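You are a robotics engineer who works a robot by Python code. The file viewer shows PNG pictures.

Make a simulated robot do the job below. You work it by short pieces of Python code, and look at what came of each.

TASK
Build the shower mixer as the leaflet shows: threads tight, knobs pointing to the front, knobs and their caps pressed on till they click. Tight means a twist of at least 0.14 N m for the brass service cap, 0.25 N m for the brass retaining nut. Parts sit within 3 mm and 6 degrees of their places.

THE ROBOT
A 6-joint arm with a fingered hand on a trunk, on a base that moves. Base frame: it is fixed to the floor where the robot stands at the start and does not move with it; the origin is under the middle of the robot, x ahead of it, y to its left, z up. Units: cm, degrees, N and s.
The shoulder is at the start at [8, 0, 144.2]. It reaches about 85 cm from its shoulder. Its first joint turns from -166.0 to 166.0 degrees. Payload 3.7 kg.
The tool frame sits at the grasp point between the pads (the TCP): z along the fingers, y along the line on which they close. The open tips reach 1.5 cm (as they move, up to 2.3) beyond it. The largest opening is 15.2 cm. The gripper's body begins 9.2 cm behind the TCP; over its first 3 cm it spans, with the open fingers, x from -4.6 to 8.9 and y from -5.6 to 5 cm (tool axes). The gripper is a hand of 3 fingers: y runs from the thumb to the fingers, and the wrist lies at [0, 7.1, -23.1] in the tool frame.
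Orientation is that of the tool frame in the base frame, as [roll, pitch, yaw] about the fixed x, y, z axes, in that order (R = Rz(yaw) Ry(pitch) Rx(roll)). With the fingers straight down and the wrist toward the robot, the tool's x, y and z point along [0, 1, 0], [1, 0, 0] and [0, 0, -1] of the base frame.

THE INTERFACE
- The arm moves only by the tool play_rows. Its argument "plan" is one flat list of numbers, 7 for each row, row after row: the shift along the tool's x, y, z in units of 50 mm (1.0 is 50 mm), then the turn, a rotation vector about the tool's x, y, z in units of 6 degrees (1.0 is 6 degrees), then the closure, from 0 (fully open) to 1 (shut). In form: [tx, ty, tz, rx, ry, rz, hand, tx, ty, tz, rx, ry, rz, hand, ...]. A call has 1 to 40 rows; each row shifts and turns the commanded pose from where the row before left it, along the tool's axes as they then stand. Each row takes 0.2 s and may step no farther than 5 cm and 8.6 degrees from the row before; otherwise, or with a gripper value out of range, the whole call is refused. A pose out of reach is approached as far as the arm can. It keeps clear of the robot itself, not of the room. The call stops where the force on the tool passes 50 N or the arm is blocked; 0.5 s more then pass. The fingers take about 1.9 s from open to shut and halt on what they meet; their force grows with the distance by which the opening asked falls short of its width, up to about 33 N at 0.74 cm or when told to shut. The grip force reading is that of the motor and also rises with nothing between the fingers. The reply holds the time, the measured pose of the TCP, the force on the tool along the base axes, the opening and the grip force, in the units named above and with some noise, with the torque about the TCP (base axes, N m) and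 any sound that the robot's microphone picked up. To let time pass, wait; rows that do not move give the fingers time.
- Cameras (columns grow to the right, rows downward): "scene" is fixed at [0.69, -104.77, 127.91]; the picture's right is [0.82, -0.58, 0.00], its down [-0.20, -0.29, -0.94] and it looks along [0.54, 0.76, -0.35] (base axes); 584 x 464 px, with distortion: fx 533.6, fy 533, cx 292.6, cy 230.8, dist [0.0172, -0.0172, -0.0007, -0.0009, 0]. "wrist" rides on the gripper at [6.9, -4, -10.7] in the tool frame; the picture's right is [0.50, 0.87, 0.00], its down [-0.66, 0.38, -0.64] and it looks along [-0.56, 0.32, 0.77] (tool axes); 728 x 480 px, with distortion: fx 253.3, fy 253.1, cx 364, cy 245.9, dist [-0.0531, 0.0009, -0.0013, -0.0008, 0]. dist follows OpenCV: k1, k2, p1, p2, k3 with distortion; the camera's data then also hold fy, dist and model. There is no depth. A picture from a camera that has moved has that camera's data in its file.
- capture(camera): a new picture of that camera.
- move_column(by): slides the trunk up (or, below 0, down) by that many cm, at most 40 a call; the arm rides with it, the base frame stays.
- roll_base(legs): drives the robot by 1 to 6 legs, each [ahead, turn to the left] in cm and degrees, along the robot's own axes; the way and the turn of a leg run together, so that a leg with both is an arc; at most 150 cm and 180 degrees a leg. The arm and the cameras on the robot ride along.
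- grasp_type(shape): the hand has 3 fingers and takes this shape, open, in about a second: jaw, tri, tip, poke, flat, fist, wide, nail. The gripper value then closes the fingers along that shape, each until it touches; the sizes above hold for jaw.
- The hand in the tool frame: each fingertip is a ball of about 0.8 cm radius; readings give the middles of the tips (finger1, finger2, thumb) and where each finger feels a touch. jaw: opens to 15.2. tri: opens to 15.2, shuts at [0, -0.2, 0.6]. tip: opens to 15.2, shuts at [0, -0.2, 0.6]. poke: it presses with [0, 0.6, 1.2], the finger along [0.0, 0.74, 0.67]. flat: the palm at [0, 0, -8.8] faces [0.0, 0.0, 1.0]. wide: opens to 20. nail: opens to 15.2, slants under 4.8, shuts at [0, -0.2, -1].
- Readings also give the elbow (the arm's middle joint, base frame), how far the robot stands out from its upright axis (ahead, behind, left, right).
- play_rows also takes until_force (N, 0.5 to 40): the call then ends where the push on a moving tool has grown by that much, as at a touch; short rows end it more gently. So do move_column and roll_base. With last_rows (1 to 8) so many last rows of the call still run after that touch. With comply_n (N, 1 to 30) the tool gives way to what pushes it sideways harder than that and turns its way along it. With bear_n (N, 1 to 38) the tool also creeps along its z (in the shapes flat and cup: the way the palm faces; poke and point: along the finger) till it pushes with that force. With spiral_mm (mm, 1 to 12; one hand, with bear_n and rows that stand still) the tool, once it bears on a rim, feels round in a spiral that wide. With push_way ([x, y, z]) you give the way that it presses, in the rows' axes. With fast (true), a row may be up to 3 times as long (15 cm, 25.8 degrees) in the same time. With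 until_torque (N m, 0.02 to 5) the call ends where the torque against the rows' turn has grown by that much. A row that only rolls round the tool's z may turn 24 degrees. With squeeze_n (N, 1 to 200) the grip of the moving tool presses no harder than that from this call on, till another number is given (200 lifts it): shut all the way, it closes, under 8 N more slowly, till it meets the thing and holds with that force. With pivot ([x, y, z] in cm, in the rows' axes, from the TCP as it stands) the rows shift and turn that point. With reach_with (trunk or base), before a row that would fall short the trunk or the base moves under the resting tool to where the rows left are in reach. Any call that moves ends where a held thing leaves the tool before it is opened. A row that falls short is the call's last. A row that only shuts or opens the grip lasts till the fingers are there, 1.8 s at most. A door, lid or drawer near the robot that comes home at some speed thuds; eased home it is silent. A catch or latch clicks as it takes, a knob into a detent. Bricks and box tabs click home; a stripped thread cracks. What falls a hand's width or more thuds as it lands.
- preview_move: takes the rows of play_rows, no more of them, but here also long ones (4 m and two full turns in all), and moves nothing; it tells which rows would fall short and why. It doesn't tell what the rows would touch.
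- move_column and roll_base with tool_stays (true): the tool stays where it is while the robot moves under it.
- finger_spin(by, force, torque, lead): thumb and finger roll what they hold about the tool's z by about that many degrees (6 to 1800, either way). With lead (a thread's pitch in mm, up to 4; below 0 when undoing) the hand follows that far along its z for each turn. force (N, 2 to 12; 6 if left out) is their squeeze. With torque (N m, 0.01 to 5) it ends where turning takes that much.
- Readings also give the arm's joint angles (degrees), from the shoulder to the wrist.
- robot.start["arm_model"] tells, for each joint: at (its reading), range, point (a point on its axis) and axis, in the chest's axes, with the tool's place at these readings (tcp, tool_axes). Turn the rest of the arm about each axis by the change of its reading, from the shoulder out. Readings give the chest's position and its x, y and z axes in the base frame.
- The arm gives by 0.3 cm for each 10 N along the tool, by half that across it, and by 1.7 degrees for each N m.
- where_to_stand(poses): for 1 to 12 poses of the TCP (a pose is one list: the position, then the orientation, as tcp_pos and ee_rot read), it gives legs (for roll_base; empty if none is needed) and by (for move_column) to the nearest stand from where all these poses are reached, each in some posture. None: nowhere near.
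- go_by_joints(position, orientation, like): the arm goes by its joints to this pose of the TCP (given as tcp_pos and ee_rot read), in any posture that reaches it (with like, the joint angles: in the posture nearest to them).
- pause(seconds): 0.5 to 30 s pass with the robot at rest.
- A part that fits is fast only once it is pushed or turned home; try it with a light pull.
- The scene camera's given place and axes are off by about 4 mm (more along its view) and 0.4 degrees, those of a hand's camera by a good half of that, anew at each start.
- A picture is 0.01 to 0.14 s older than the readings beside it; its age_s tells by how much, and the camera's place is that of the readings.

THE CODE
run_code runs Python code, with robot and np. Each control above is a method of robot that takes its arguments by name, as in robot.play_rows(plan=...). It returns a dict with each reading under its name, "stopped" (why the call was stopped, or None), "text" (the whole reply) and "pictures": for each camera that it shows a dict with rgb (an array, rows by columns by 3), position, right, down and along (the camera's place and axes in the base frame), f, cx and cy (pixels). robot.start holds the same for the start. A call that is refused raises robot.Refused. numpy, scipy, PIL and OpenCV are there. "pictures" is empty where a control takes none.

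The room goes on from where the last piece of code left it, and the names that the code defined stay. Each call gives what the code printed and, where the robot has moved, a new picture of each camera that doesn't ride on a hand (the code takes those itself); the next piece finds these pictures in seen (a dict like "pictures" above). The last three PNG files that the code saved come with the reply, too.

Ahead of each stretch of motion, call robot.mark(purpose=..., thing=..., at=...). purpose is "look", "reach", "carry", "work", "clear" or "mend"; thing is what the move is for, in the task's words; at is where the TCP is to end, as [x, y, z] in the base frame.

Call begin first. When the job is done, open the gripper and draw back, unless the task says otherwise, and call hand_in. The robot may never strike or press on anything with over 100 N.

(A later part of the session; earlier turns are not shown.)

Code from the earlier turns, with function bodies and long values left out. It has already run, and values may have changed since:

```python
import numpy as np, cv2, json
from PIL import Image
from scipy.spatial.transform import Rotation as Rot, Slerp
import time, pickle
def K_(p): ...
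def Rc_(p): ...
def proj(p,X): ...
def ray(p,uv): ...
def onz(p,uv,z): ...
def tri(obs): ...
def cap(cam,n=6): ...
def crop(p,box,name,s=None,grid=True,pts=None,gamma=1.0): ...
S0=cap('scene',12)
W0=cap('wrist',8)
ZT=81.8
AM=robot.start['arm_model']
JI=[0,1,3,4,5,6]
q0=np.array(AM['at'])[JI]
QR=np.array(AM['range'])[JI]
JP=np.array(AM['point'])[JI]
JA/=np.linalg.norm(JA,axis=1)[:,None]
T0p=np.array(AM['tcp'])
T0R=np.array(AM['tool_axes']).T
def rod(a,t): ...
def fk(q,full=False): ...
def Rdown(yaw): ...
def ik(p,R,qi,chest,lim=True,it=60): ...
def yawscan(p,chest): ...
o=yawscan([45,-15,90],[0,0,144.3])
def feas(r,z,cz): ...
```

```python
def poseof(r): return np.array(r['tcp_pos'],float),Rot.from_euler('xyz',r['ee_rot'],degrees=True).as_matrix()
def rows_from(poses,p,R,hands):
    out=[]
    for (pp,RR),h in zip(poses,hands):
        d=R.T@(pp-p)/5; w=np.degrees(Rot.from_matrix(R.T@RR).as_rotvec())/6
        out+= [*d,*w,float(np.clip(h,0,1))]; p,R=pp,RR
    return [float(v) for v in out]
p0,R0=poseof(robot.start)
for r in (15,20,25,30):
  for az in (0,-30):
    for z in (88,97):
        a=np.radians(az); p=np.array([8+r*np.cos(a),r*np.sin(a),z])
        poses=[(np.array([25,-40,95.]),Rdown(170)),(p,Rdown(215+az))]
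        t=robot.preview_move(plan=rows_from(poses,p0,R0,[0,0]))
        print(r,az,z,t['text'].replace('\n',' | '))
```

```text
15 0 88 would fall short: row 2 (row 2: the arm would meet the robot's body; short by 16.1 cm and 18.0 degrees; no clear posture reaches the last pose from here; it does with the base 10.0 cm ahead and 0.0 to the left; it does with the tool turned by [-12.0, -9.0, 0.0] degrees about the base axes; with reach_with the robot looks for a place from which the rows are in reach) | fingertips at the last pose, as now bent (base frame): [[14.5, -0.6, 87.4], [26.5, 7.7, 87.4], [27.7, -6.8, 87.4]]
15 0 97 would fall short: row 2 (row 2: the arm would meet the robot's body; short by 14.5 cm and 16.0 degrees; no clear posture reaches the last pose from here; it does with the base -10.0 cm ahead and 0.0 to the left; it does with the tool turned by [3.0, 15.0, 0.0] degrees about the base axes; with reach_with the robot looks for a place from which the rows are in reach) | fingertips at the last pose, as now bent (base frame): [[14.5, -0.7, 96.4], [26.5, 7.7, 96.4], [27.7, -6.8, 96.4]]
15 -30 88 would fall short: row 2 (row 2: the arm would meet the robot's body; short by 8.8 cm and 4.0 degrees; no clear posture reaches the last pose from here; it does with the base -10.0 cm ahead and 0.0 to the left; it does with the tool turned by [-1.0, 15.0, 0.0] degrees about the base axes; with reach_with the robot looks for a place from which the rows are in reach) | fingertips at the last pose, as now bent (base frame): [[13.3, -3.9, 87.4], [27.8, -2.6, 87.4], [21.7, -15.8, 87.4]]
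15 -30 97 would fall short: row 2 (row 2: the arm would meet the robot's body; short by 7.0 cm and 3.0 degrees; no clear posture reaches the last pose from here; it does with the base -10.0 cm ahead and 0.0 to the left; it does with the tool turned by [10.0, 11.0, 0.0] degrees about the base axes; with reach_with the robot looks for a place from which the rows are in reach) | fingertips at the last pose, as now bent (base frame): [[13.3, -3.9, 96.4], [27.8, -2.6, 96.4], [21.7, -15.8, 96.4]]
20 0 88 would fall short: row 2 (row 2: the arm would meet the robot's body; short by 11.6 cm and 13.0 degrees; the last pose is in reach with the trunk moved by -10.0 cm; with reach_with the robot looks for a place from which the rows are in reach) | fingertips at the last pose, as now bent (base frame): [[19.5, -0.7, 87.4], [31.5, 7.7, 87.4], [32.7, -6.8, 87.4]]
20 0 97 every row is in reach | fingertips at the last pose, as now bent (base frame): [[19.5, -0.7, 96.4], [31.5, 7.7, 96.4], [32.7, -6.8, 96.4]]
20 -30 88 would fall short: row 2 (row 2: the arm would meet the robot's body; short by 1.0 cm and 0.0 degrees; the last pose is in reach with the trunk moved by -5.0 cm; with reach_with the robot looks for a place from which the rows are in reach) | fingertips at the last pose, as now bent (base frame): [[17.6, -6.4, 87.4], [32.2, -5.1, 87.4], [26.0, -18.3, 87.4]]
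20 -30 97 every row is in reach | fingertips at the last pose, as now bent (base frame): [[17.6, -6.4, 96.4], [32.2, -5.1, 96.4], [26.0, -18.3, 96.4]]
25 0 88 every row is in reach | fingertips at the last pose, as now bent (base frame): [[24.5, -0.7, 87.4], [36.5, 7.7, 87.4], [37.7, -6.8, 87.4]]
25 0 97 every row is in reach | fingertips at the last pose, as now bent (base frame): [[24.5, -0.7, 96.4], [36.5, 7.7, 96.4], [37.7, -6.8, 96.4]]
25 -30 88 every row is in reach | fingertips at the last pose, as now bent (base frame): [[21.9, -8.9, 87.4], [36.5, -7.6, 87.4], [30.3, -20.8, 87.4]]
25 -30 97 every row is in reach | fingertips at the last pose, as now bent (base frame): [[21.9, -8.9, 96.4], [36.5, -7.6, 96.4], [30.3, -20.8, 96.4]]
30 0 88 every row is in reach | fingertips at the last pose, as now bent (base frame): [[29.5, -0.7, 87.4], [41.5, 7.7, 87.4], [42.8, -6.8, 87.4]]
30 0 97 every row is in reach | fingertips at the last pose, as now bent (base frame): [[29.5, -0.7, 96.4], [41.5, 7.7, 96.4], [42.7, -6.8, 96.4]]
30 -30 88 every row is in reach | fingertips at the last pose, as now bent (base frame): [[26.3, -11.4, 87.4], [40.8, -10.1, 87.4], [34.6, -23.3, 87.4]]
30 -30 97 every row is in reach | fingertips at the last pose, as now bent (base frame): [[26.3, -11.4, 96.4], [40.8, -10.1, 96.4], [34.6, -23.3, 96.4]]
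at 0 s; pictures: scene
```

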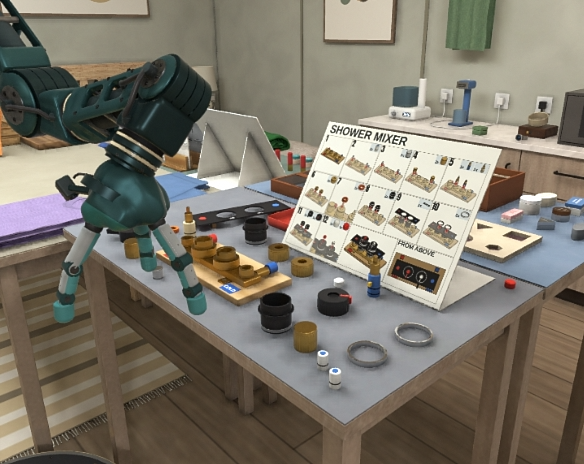

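```python
# camera in tool frame (nominal) from first picture
pt,Rt=poseof(robot.start)
CT_R=Rc_(W0)@Rt   # rows: right, down, along in tool axes
CT_p=Rt.T@(W0['position']-pt)
print(CT_R,CT_p)
CT_p=np.array([6.9,-4,-10.7])
def camat(p,R):
    c={k:W0[k] for k in('f','fy','cx','cy','dist')}
    M=CT_R@R.T; c.update(position=p+R@CT_p,right=M[0],down=M[1],along=M[2]); return c
BL=onz(S0,(282,241.5),ZT);BR=onz(S0,(439.5,310),ZT)
ex=(BR-BL)/np.linalg.norm(BR-BL); nb=np.array([-ex[1],ex[0],0])
def topc(uv,B):
    d=ray(S0,uv);o=S0['position'];t=((B-o)@ex)/(d@ex);return o+t*d
TL=topc((330,121.5),BL);TR=topc((501,149),BR);print(BL,BR,TL,TR)
up=(TR-BR)
pan=np.array([BL+(BR-BL)*(i+.5)/5+up*(.02+.88*(j+.5)/3) for j in range(3) for i in range(5)]+[BL,BR,TL,TR])
def lookR(az,tilt):
    R=Rdown(150.3+az); a=np.radians(az)
    return Rot.from_rotvec(np.radians(tilt)*np.array([np.sin(a),-np.cos(a),0])).as_matrix()@R
ims=[]
for cp,az,tilt in [((50,-32,106),6,25),((50,-32,106),6,40),((52,-32,110),6,35),((46,-32,108),6,30)]:
    R=lookR(az,tilt);p=np.array(cp)-R@CT_p; c=camat(p,R); print(p,c['along'],ik(p,R,[20,20,80,-40,-90,-90],[9,-21,144.3]))
    im=W0['rgb'].copy()
    for q in proj(c,pan): cv2.circle(im,(int(q[0]),int(q[1])),6,(255,0,0),-1)
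    ims.append(im)
Image.fromarray(np.vstack([np.hstack(ims[:2]),np.hstack(ims[2:])])).save('a.png')
```

```text
[[ 0.5   0.87 -0.  ]
 [-0.66  0.38 -0.64]
 [-0.56  0.32  0.77]] [  6.91  -4.09 -10.43]
[65.64 -9.11 81.8 ] [ 69.86 -52.07  81.8 ] [ 80.39  -7.66 108.02] [ 83.62 -50.72 108.51]
[ 61.68 -30.72  99.67] [ 0.9   0.1  -0.42] (array([   6.56,   16.59,  102.04,  -33.8 , -105.09,  -78.15]), np.float64(0.009844484346299935))
[ 62.91 -30.59 102.93] [ 0.98  0.11 -0.17] (array([  8.17,  10.64, 112.66, -28.93, -96.83, -72.54]), np.float64(0.003381260657083363))
[ 64.6  -30.62 105.81] [ 0.96  0.1  -0.26] (array([   7.17,   18.79,  109.81,  -31.48, -105.67,  -77.64]), np.float64(0.0005564857219353065))
[ 58.18 -30.66 102.72] [ 0.93  0.1  -0.34] (array([   7.91,   10.19,  117.21,  -32.87, -108.08,  -80.84]), np.float64(0.003647891605780419))
at 0 s; pictures: a.png
```

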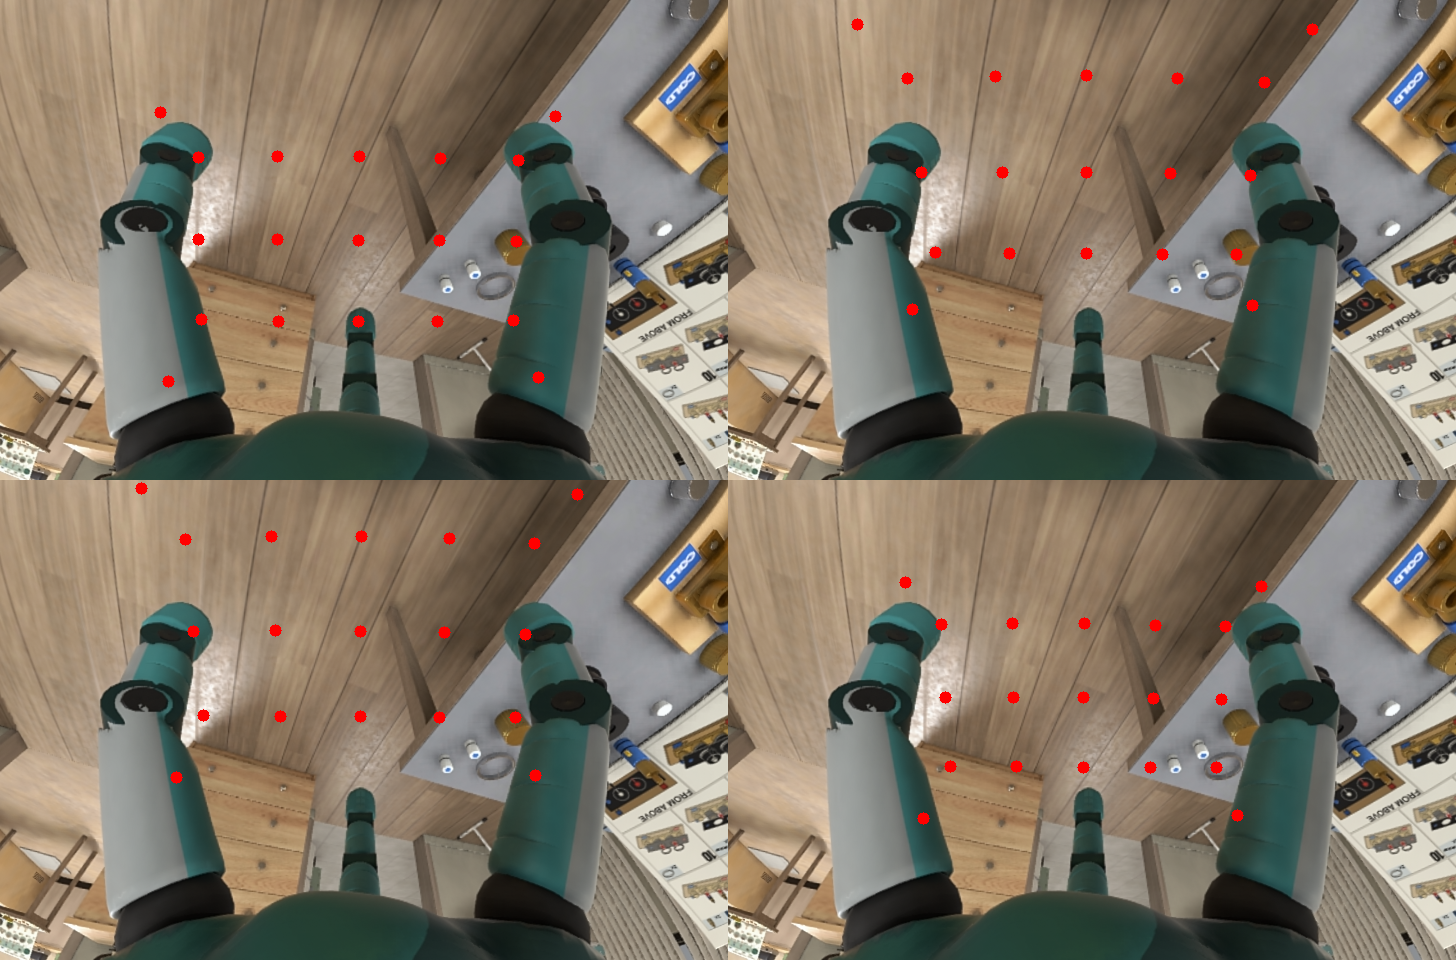

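```python
from scipy.interpolate import CubicSpline
ST={'p':p0.copy(),'R':R0.copy(),'h':0.0,'r':robot.start}
ST['R']=Rdown(90)
LOG=[]
def brief(r):
    t=r['text'].split('\n'); skip=('fingertips','elbow','stands out','chest','shape','robot x')
    return ' | '.join(l for l in t if not l.startswith(skip))
def sync(r):
    ST['p'],ST['R']=poseof(r); ST['r']=r
def path(wps,v=3.2,w=7.0,blend=4.0,start=None,nmin=1):
    # wps: list of (p,R); corners rounded; eased speed
    P=[(ST['p'],ST['R']) if start is None else start]+[(np.array(a,float),b) for a,b in wps]
    pts=[];rv=[];Rb=P[0][1]
    dense=[]
    for (a,Ra),(b,Rb_) in zip(P[:-1],P[1:]):
        rr=Rot.from_matrix(Ra.T@Rb_).as_rotvec()
        L=max(np.linalg.norm(b-a)/v,np.degrees(np.linalg.norm(rr))/w,1e-3)
        n=max(2,int(L*40))
        for t in np.arange(n)/n: dense.append((a+(b-a)*t,Rot.from_matrix(Ra)*Rot.from_rotvec(rr*t)))
    dense.append((P[-1][0],Rot.from_matrix(P[-1][1])))
    X=np.array([d[0] for d in dense]); Q=np.array([d[1].as_quat() for d in dense])
    for i in range(1,len(Q)):
        if Q[i]@Q[i-1]<0: Q[i]*=-1
    if len(wps)>1 and blend>0:
        k=max(1,int(blend/v*40)); ker=np.hanning(2*k+3)[1:-1]; ker/=ker.sum()
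        def sm(A):
            B=np.r_[np.repeat(A[:1],2*k,0),A,np.repeat(A[-1:],2*k,0)]
            return np.stack([np.convolve(B[:,j],ker,'valid') for j in range(A.shape[1])],1)
        X=sm(X);Q=sm(Q);Q/=np.linalg.norm(Q,axis=1)[:,None]
    RR=Rot.from_quat(Q)
    ds=np.maximum(np.linalg.norm(np.diff(X,axis=0),axis=1)/v,np.degrees((RR[:-1].inv()*RR[1:]).magnitude())/w)+1e-9
    s=np.r_[0,np.cumsum(ds)];L=s[-1]
    n=max(nmin,int(np.ceil(L+(1.5 if L>1.5 else (1 if L>.3 else 0)))))
    wt=np.minimum(np.minimum(np.arange(n)+.7,n-np.arange(n)-.4),2.2); c=np.cumsum(wt)/wt.sum()*L
    out=[]
    for u in c:
        x=np.array([np.interp(u,s,X[:,j]) for j in range(3)]); q=np.array([np.interp(u,s,Q[:,j]) for j in range(4)])
        out.append((x,Rot.from_quat(q).as_matrix()))
    out[-1]=P[-1]
    return out
def checkpath(poses,margin=1.0):
    r=ST['r']; ch=np.array(r['chest position']); A=np.array(r['chest axes']).T
    q=np.array(r['joint angles'])[JI]; worst=(999,None)
    for i,(p,R) in enumerate(poses):
        q,e=ik(A.T@(p-ch),A.T@R,q,[0,0,0],lim=False)
        m=np.minimum(q-QR[:,0],QR[:,1]-q); m[2]=min(m[2],q[2]-12)
        if e>.05: return -99,(i,q.round(),e)
        if m.min()<worst[0]: worst=(round(m.min(),1),(i,q.round()))
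    return worst
def play(poses,hands=None,quiet=False,check=True,**kw):
    if hands is None: hands=[ST['h']]*len(poses)
    if check:
        c=checkpath(poses)
        if c[0]<0: raise Exception('path check: '+str(c))
    r=None
    for i in range(0,len(poses),40):
        rows=rows_from(poses[i:i+40],ST['p'],ST['R'],hands[i:i+40])
        r=robot.play_rows(plan=rows,**kw); ST['r']=r; LOG.append(r)
        ST['h']=hands[i:i+40][-1]
        if r['stopped'] or any(k in kw for k in('bear_n','comply_n','spiral_mm')): sync(r)
        else: ST['p'],ST['R']=poses[i:i+40][-1]
        if r['stopped']: break
    if not quiet:
        pm,Rm=poseof(r); print(brief(r)); print('  err',pm-poses[-1][0],np.degrees(Rot.from_matrix(Rm@poses[-1][1].T).as_rotvec()))
    return r
def go(wps,h=None,hspan=(0,.7),v=3.2,w=7.0,blend=4.0,nmin=1,**kw):
    poses=path(wps,v,w,blend,nmin=nmin); n=len(poses)
    h0=ST['h']; h=h0 if h is None else h
    hands=[h0+(h-h0)*np.clip(((i+1)/n-hspan[0])/(hspan[1]-hspan[0]),0,1) for i in range(n)]
    return play(poses,hands,**kw)
def mark(purpose,thing,at): robot.mark(purpose=purpose,thing=thing,at=[float(v) for v in at])
R=lookR(6,38);p=np.array([49,-32,106.5])-R@CT_p
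poses=path([(np.array([34,-42,104.]),lookR(-20,12)),(p,R)])
print(len(poses),checkpath(poses),p)
print(robot.preview_move(plan=rows_from(poses,ST['p'],ST['R'],[0]*len(poses)))['text'])
```

```text
17 (np.float64(1.4), (0, array([  68.,   36.,   68.,  -41., -114.,  -84.]))) [ 61.8  -30.6  102.98]
every row is in reach
fingertips at the last pose, as now bent (base frame): [[58.0, -23.7, 99.8], [68.7, -29.8, 107.6], [59.6, -38.1, 99.9]]
at 0 s; pictures: scene
```

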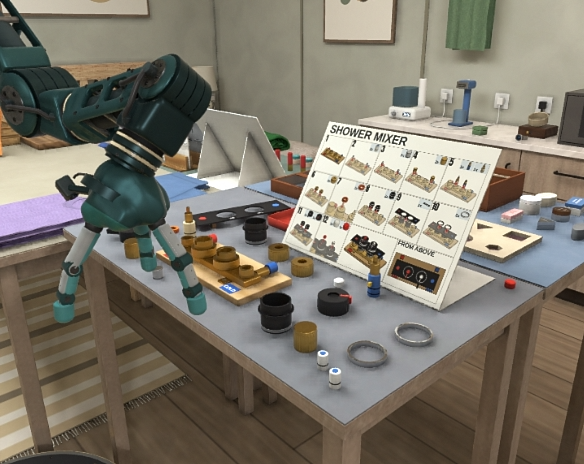

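```python
mark('look','leaflet',p)
r=play(poses)
PICS={}
def snap(name,n=6):
    c=cap('wrist',n); c['cmd']=(ST['p'].copy(),ST['R'].copy()); c['meas']=poseof(ST['r']); c['h']=ST['h']; PICS[name]=c; return c
W=snap('leaf',10); S1=cap('scene',10)
print(r['text'])
im=W['rgb'][::-1,::-1]
Image.fromarray(im).resize((1456,960),Image.LANCZOS).save('a.png')
# rectify
def rect(W,O,U,V,w,h):
    u,v=np.meshgrid((np.arange(w)+.5)/w,(np.arange(h)+.5)/h)
    X=O+u.reshape(-1,1)*U+v.reshape(-1,1)*V; q=proj(W,X).astype(np.float32)
    return cv2.remap(W['rgb'],q[:,0].reshape(h,w),q[:,1].reshape(h,w),cv2.INTER_LANCZOS4)
L=rect(W,BL+up*1.02-ex,BR-BL+2*ex,-up*1.04,2200,1500)
Image.fromarray(L[:,:1300]).save('b.png');Image.fromarray(L[:,900:]).save('c.png')
```

```text
time: 3.9 | tcp_pos: [61.66, -30.51, 102.9] | ee_rot: [158.7, 32.4, 150.1] | force: [0.2, 0.1, 0.6] | torque: [0.01, -0.02, -0.01] | grip_width: 15.19 | grasp_force: 0.0 | joint angles: [31.6, 36.0, 0.0, 71.6, -18.5, -75.6, -86.8] | joints allow a turn about the tool's z of: [110.0, -70.0] | trunk travel left (down, up): [-80.3, 3.7]
  err [-0.14  0.09 -0.08] [ 0.07 -0.12  0.07]
time: 3.9
tcp_pos: [61.66, -30.51, 102.9]
ee_rot: [158.7, 32.4, 150.1]
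force: [0.2, 0.1, 0.6]
torque: [0.01, -0.02, -0.01]
grip_width: 15.19
grasp_force: 0.0
shape: jaw
fingertips: [[7.29, 4.19, 0.61], [-7.29, 4.17, 0.57], [0.0, -8.45, 0.54]]
joint angles: [31.6, 36.0, 0.0, 71.6, -18.5, -75.6, -86.8]
elbow: [27.56, -12.01, 118.67]
joints allow a turn about the tool's z of: [110.0, -70.0]
trunk travel left (down, up): [-80.3, 3.7]
robot x, y, heading: [0.07, 0.41, 0.1]
stands out: [69.9, 26.8, 30.4, 39.4]
chest position: [-0.09, -0.02, 144.31]
chest axes: [[1.0, 0.0, 0.0], [0.0, 1.0, 0.0001], [0.0, -0.0001, 1.0]]
at 4 s; pictures: scene, a.png, b.png, c.png
```

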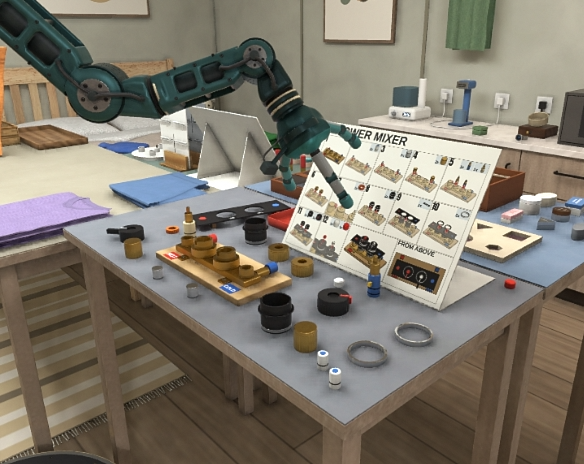

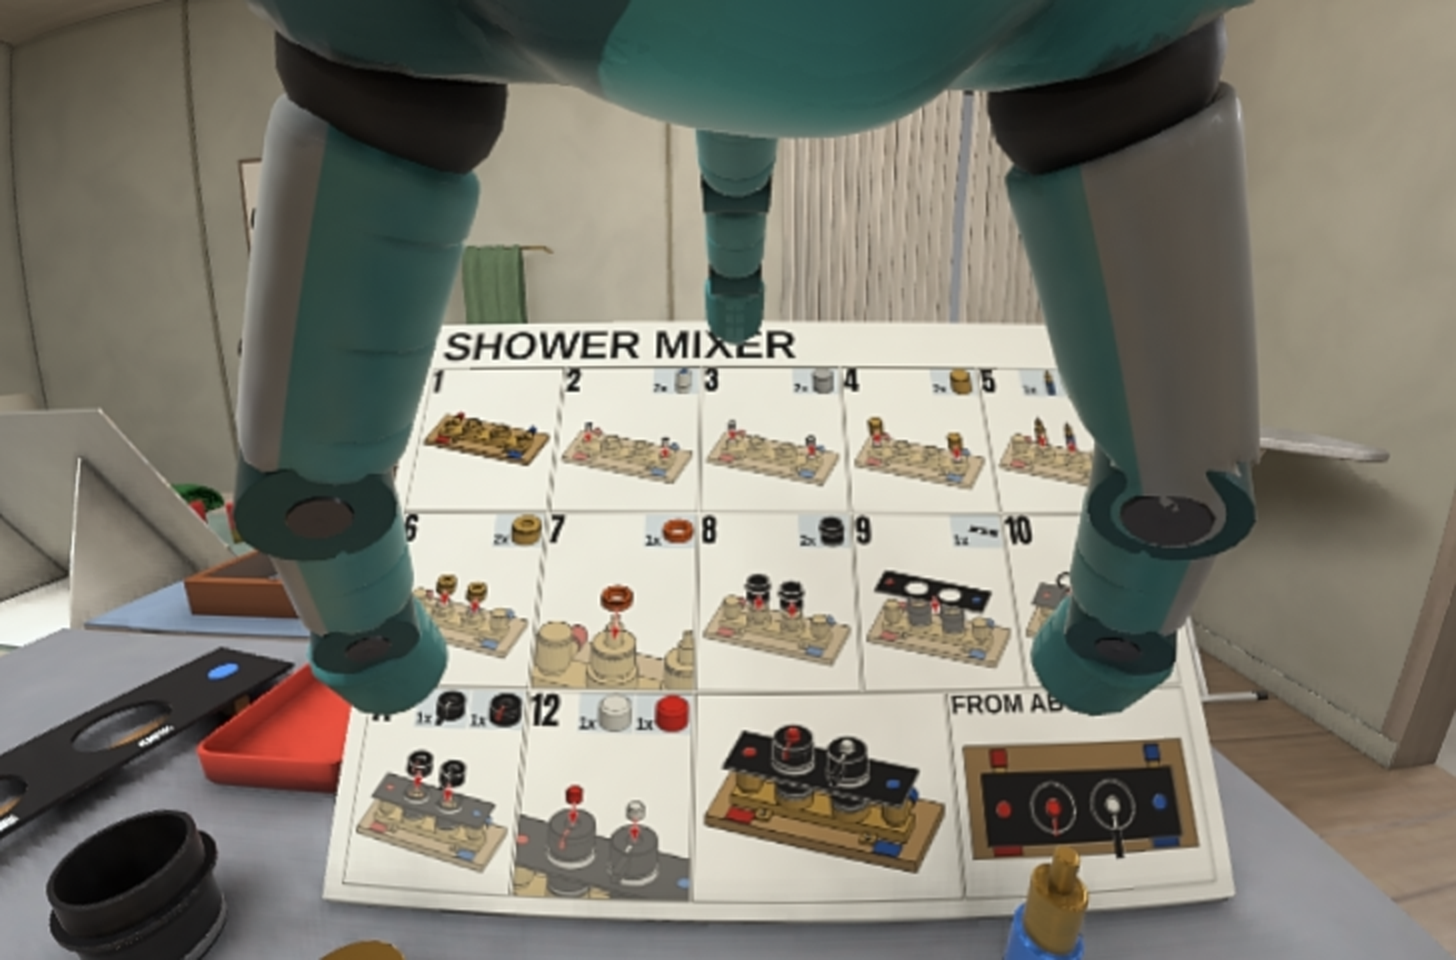

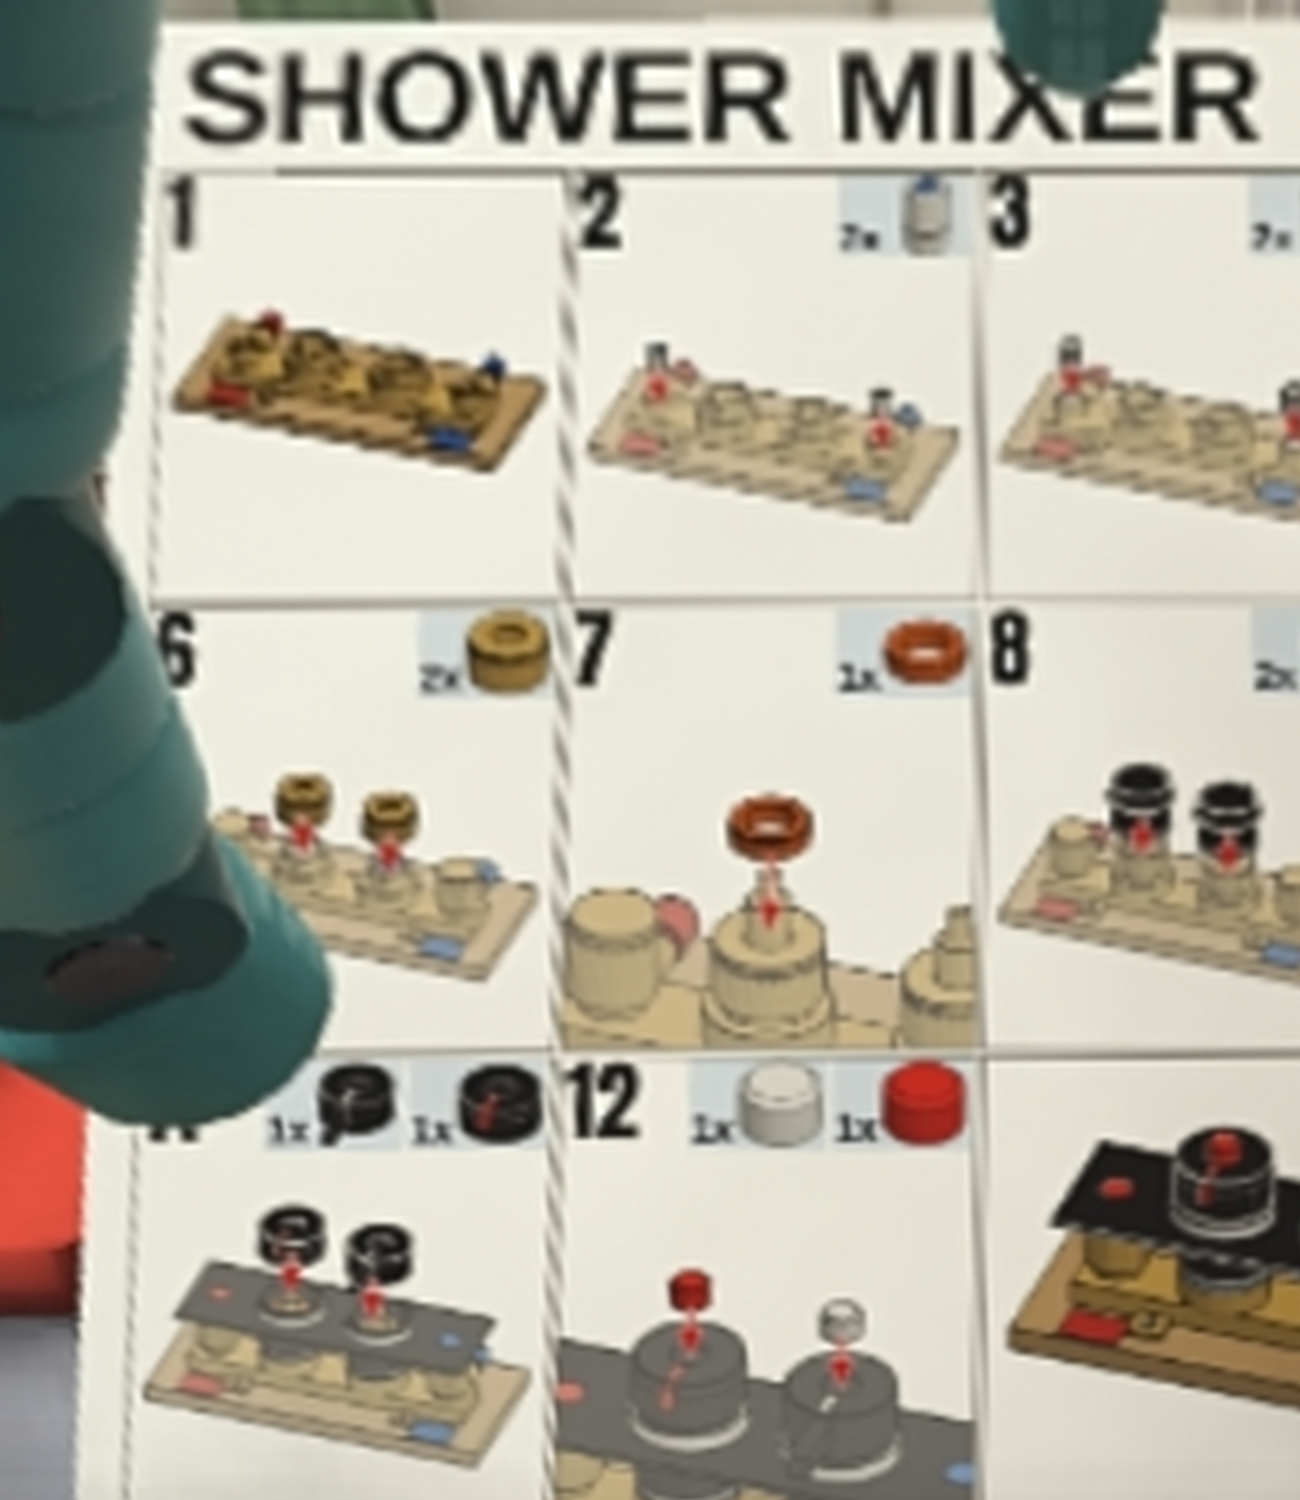

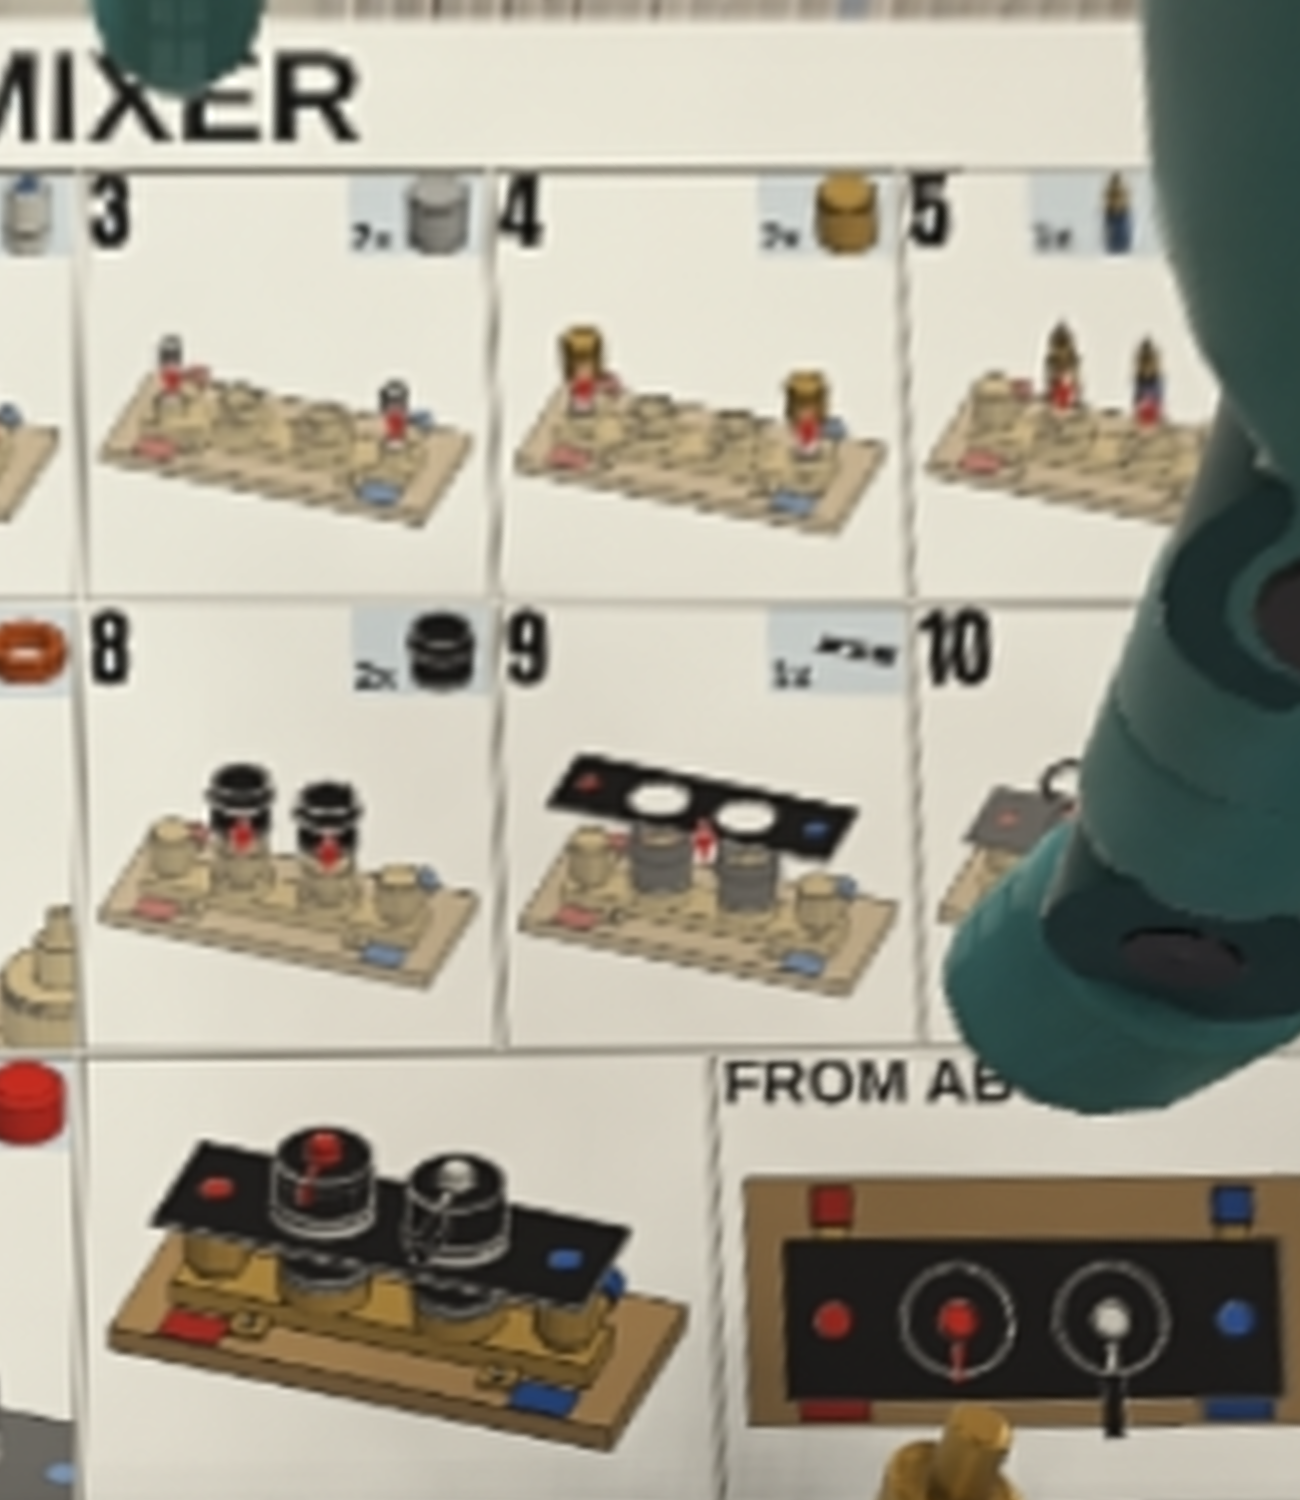

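```python
crop(S1,(95,190,300,320),'a.png',gamma=.8)
crop(W['rgb'][::-1,::-1],(480,170,560,260),'b.png',s=12)
crop(W['rgb'][::-1,::-1],(0,300,200,480),'c.png',s=6,gamma=.7)
for n,uv,h in [('filter2',(193,286.5),1.7),('knobL',(131,229),2.3),('cap2',(132,241),3.4)]: print(n,onz(S1,uv,ZT+h))
```

```text
filter2 [ 37.15 -21.68  83.5 ]
knobL [37.97 13.21 84.1 ]
cap2 [34.61  2.84 85.2 ]
at 4 s; pictures: a.png, b.png, c.png
```

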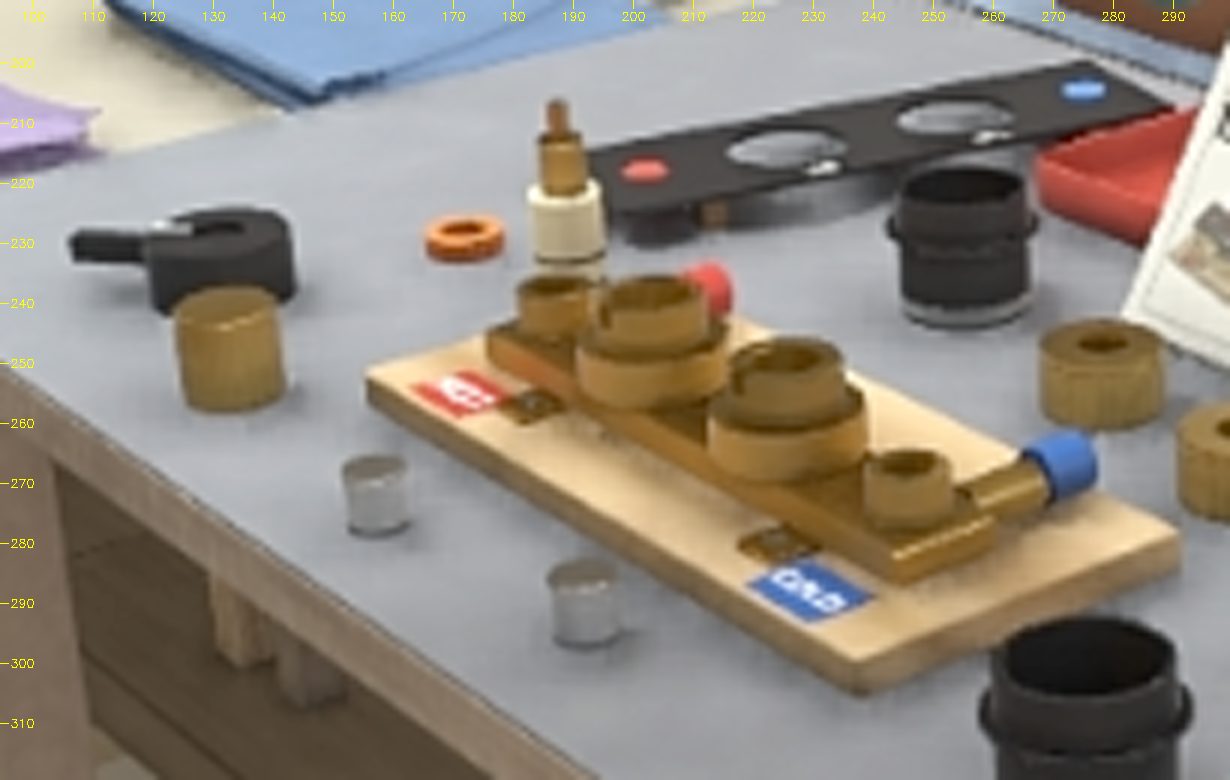

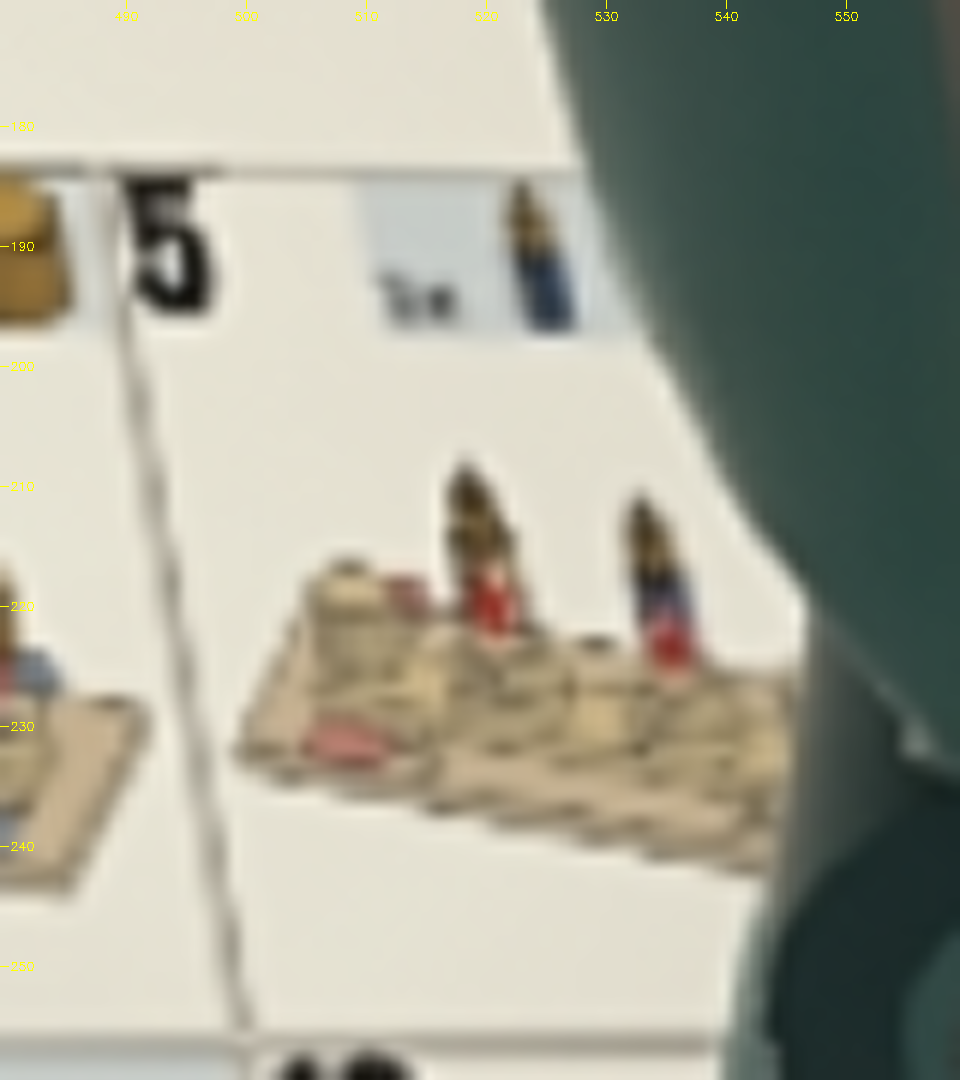

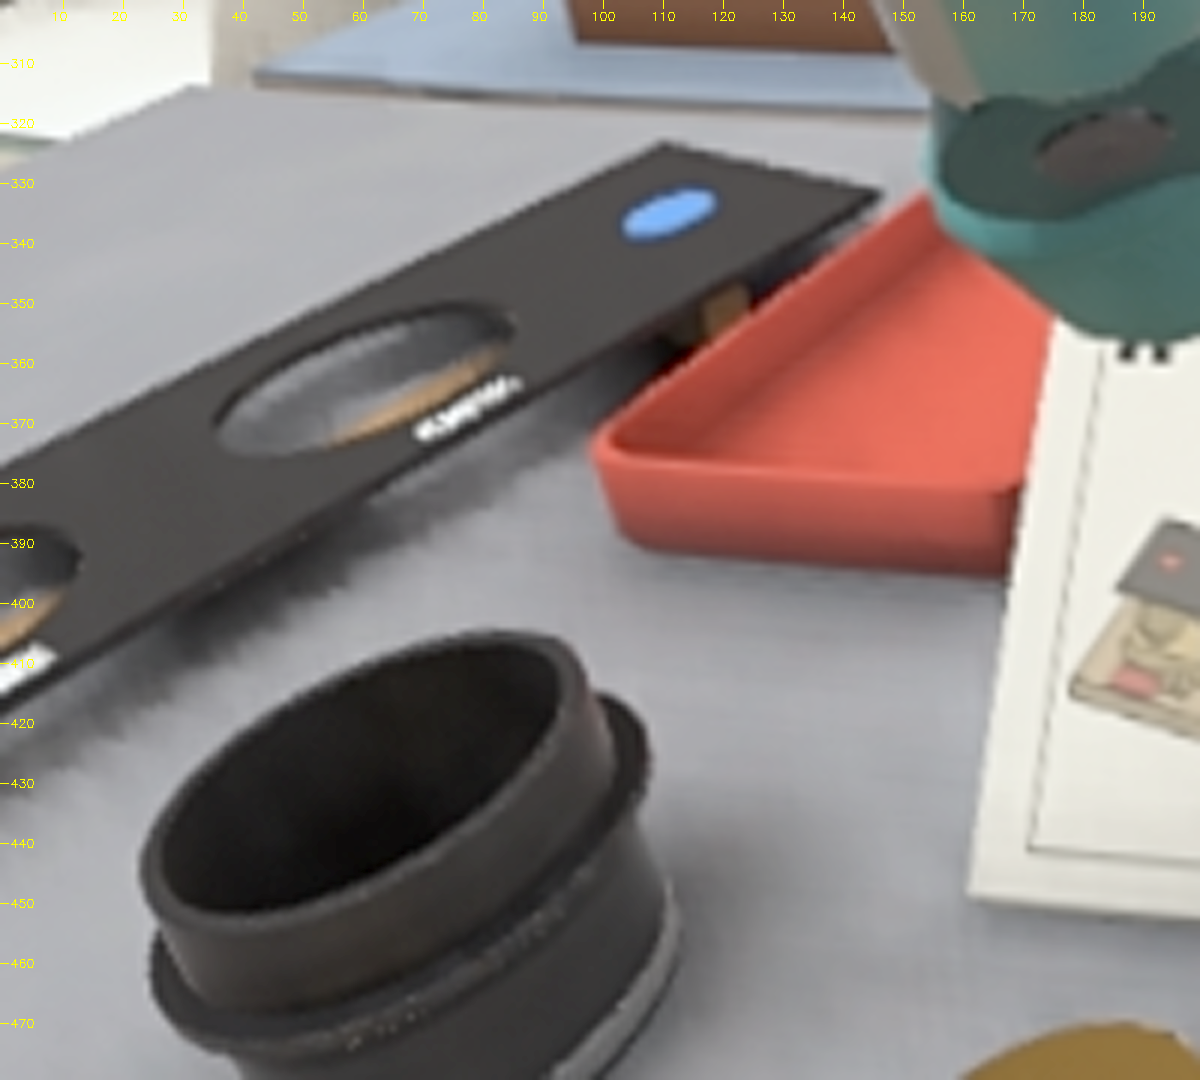

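```python
p=np.array([46,-13.5,96.]);R=Rdown(160)
mark('look','mixer body',p)
r=go([(p,R)])
W=snap('body1',10)
Image.fromarray(W['rgb'][::-1,::-1]).resize((1456,960),Image.LANCZOS).save('a.png')
crop(W,(200,60,530,260),'b.png',gamma=.8)
print(W['position'],W['meas'][0]+W['meas'][1]@CT_p, W['cmd'][0]+W['cmd'][1]@CT_p)
```

```text
time: 6.5 | tcp_pos: [45.83, -13.37, 95.88] | ee_rot: [-179.8, 0.0, 160.0] | force: [0.2, -0.7, 0.0] | torque: [0.03, 0.01, -0.01] | grip_width: 15.19 | grasp_force: 0.1 | joint angles: [9.5, 20.1, 0.0, 89.6, -42.9, -111.6, -95.3] | joints allow a turn about the tool's z of: [0.0, -80.0] | trunk travel left (down, up): [-80.3, 3.7]
  err [-0.17  0.13 -0.12] [-0.19  0.07 -0.  ]
[ 37.97 -14.95 106.49] [ 37.99 -14.73 106.59] [ 38.15 -14.9  106.7 ]
at 6 s; pictures: scene, a.png, b.png
```

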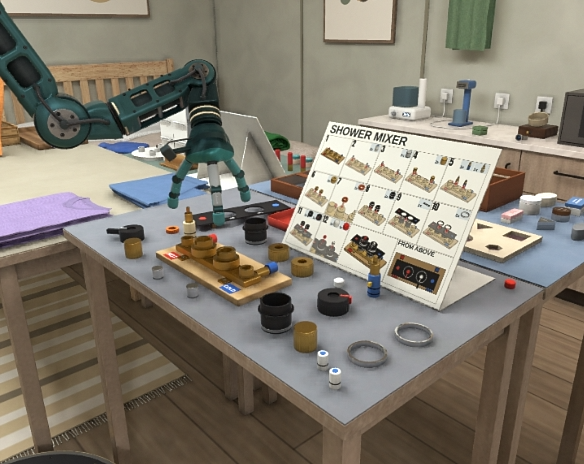

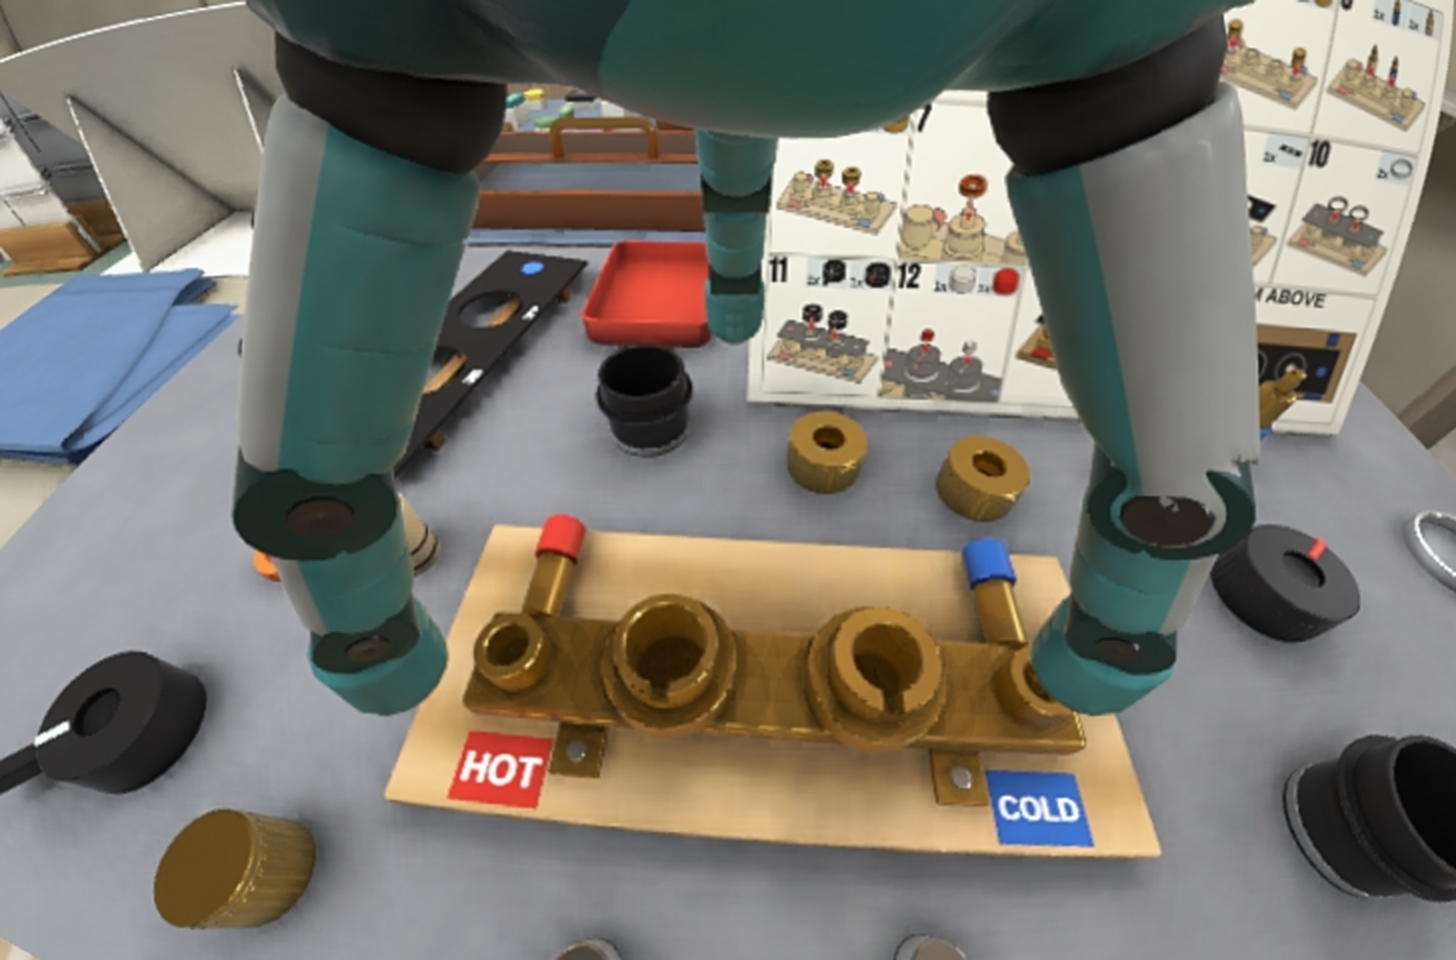

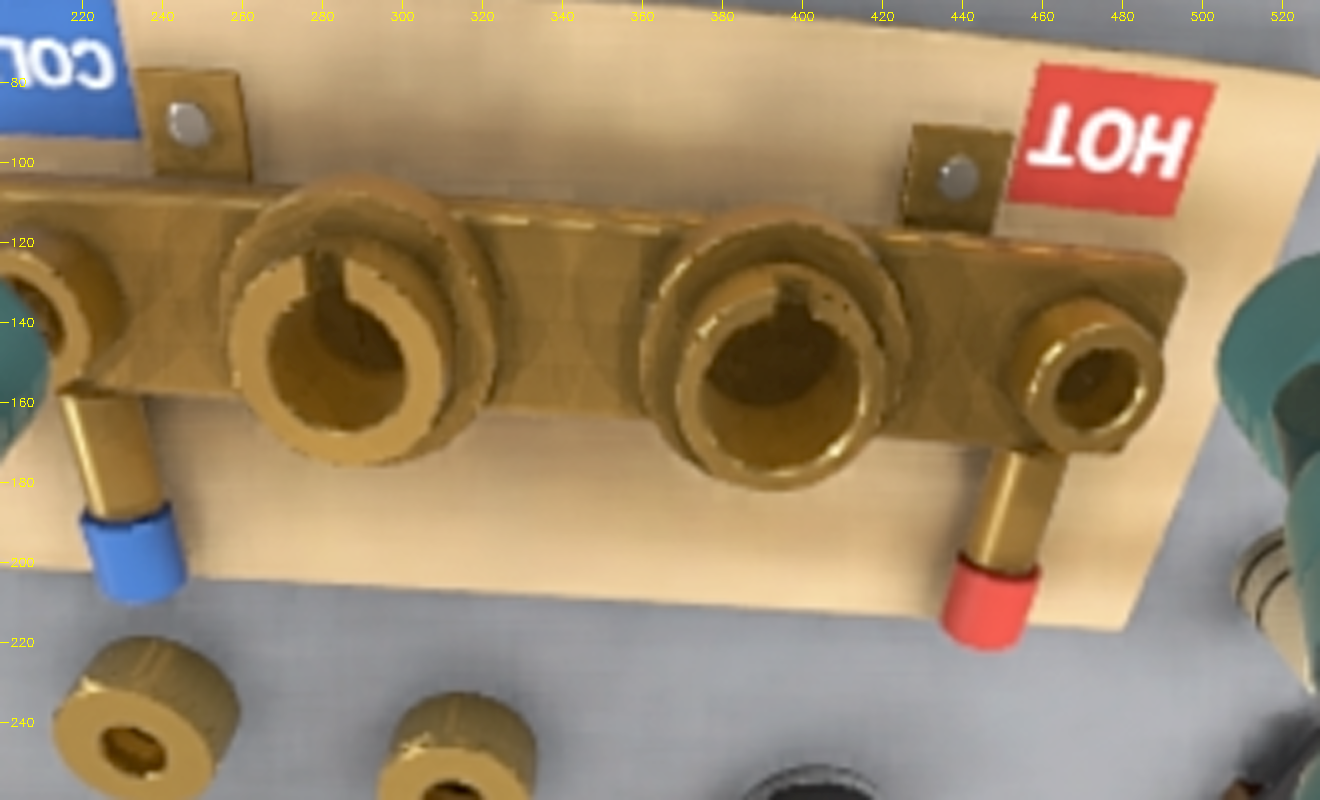

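```python
t=time.time()
cs=[robot.capture(camera='wrist') for i in range(8)]
print(time.time()-t, cs[0]['text'], cs[0]['taken'])
np.set_printoptions(precision=4)
for c in cs:
    q=c['pictures']['wrist'];print(q['position'],q['right'],q['along'],q['age_s'])
np.set_printoptions(precision=2)
print([m for m in dir(robot) if not m.startswith('_')])
print(np.std([c['pictures']['wrist']['rgb'].astype(float) for c in cs],0).mean())
```

```text
5.414371013641357 taken 
[ 37.97 -14.95 106.49] [-0.1734  0.9848 -0.0013] [ 0.6326  0.1104 -0.7666] 0.017
[ 37.97 -14.95 106.49] [-0.1734  0.9848 -0.0013] [ 0.6326  0.1104 -0.7666] 0.017
[ 37.97 -14.95 106.49] [-0.1734  0.9848 -0.0013] [ 0.6326  0.1104 -0.7666] 0.017
[ 37.97 -14.95 106.49] [-0.1734  0.9848 -0.0013] [ 0.6326  0.1104 -0.7666] 0.017
[ 37.97 -14.95 106.49] [-0.1734  0.9848 -0.0013] [ 0.6326  0.1104 -0.7666] 0.017
[ 37.97 -14.95 106.49] [-0.1734  0.9848 -0.0013] [ 0.6326  0.1104 -0.7666] 0.017
[ 37.97 -14.95 106.49] [-0.1734  0.9848 -0.0013] [ 0.6326  0.1104 -0.7666] 0.017
[ 37.97 -14.95 106.49] [-0.1734  0.9848 -0.0013] [ 0.6326  0.1104 -0.7666] 0.017
['Refused', 'start']
2.968915565790092
at 6 s; pictures: none, as the robot has not moved
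```

```python
mark('reach','check valve',[32,-58,96])
r=robot.roll_base(legs=[[4,-52],[15,0]]); print(r['text']); sync(r); LOG.append(r)
W=snap('base1',6)
Image.fromarray(W['rgb'][::-1,::-1]).resize((1456,960),Image.LANCZOS).save('a.png')
def campose(c):
    R=Rc_(c).T@CT_R; return c['position']-R@CT_p,R
for n,c in PICS.items():
    p,R=campose(c); print(n,p-c['cmd'][0],c['meas'][0]-c['cmd'][0],np.degrees(Rot.from_matrix(R@c['cmd'][1].T).as_rotvec()),np.degrees(Rot.from_matrix(c['meas'][1]@c['cmd'][1].T).as_rotvec()))
```

```text
time: 10.7
tcp_pos: [30.95, -57.86, 95.78]
ee_rot: [179.9, -0.1, 108.4]
force: [-0.3, 0.0, -0.4]
torque: [0.0, 0.03, -0.02]
grip_width: 15.19
grasp_force: 0.1
shape: jaw
fingertips: [[7.29, 4.19, 0.61], [-7.29, 4.17, 0.57], [0.0, -8.45, 0.54]]
joint angles: [9.6, 20.2, 0.0, 89.4, -42.8, -111.6, -95.3]
elbow: [25.03, -32.84, 113.43]
trunk travel left (down, up): [-80.3, 3.7]
robot x, y, heading: [12.81, -13.46, -51.4]
stands out: [55.4, 26.8, 30.4, 30.4]
chest position: [12.85, -13.61, 144.19]
chest axes: [[0.6215, -0.7834, -0.0015], [0.7834, 0.6215, 0.0], [0.0009, -0.0012, 1.0]]
leaf [-0.11  0.13 -0.24] [-0.14  0.09 -0.08] [ 0.11 -0.13  0.09] [ 0.07 -0.12  0.07]
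body1 [-0.18 -0.06 -0.22] [-0.17  0.13 -0.12] [-0.1   0.02  0.04] [-0.19  0.07 -0.  ]
base1 [-0.13  0.02 -0.08] [0. 0. 0.] [-0.07  0.05  0.08] [0. 0. 0.]
at 11 s; pictures: scene, a.png
```

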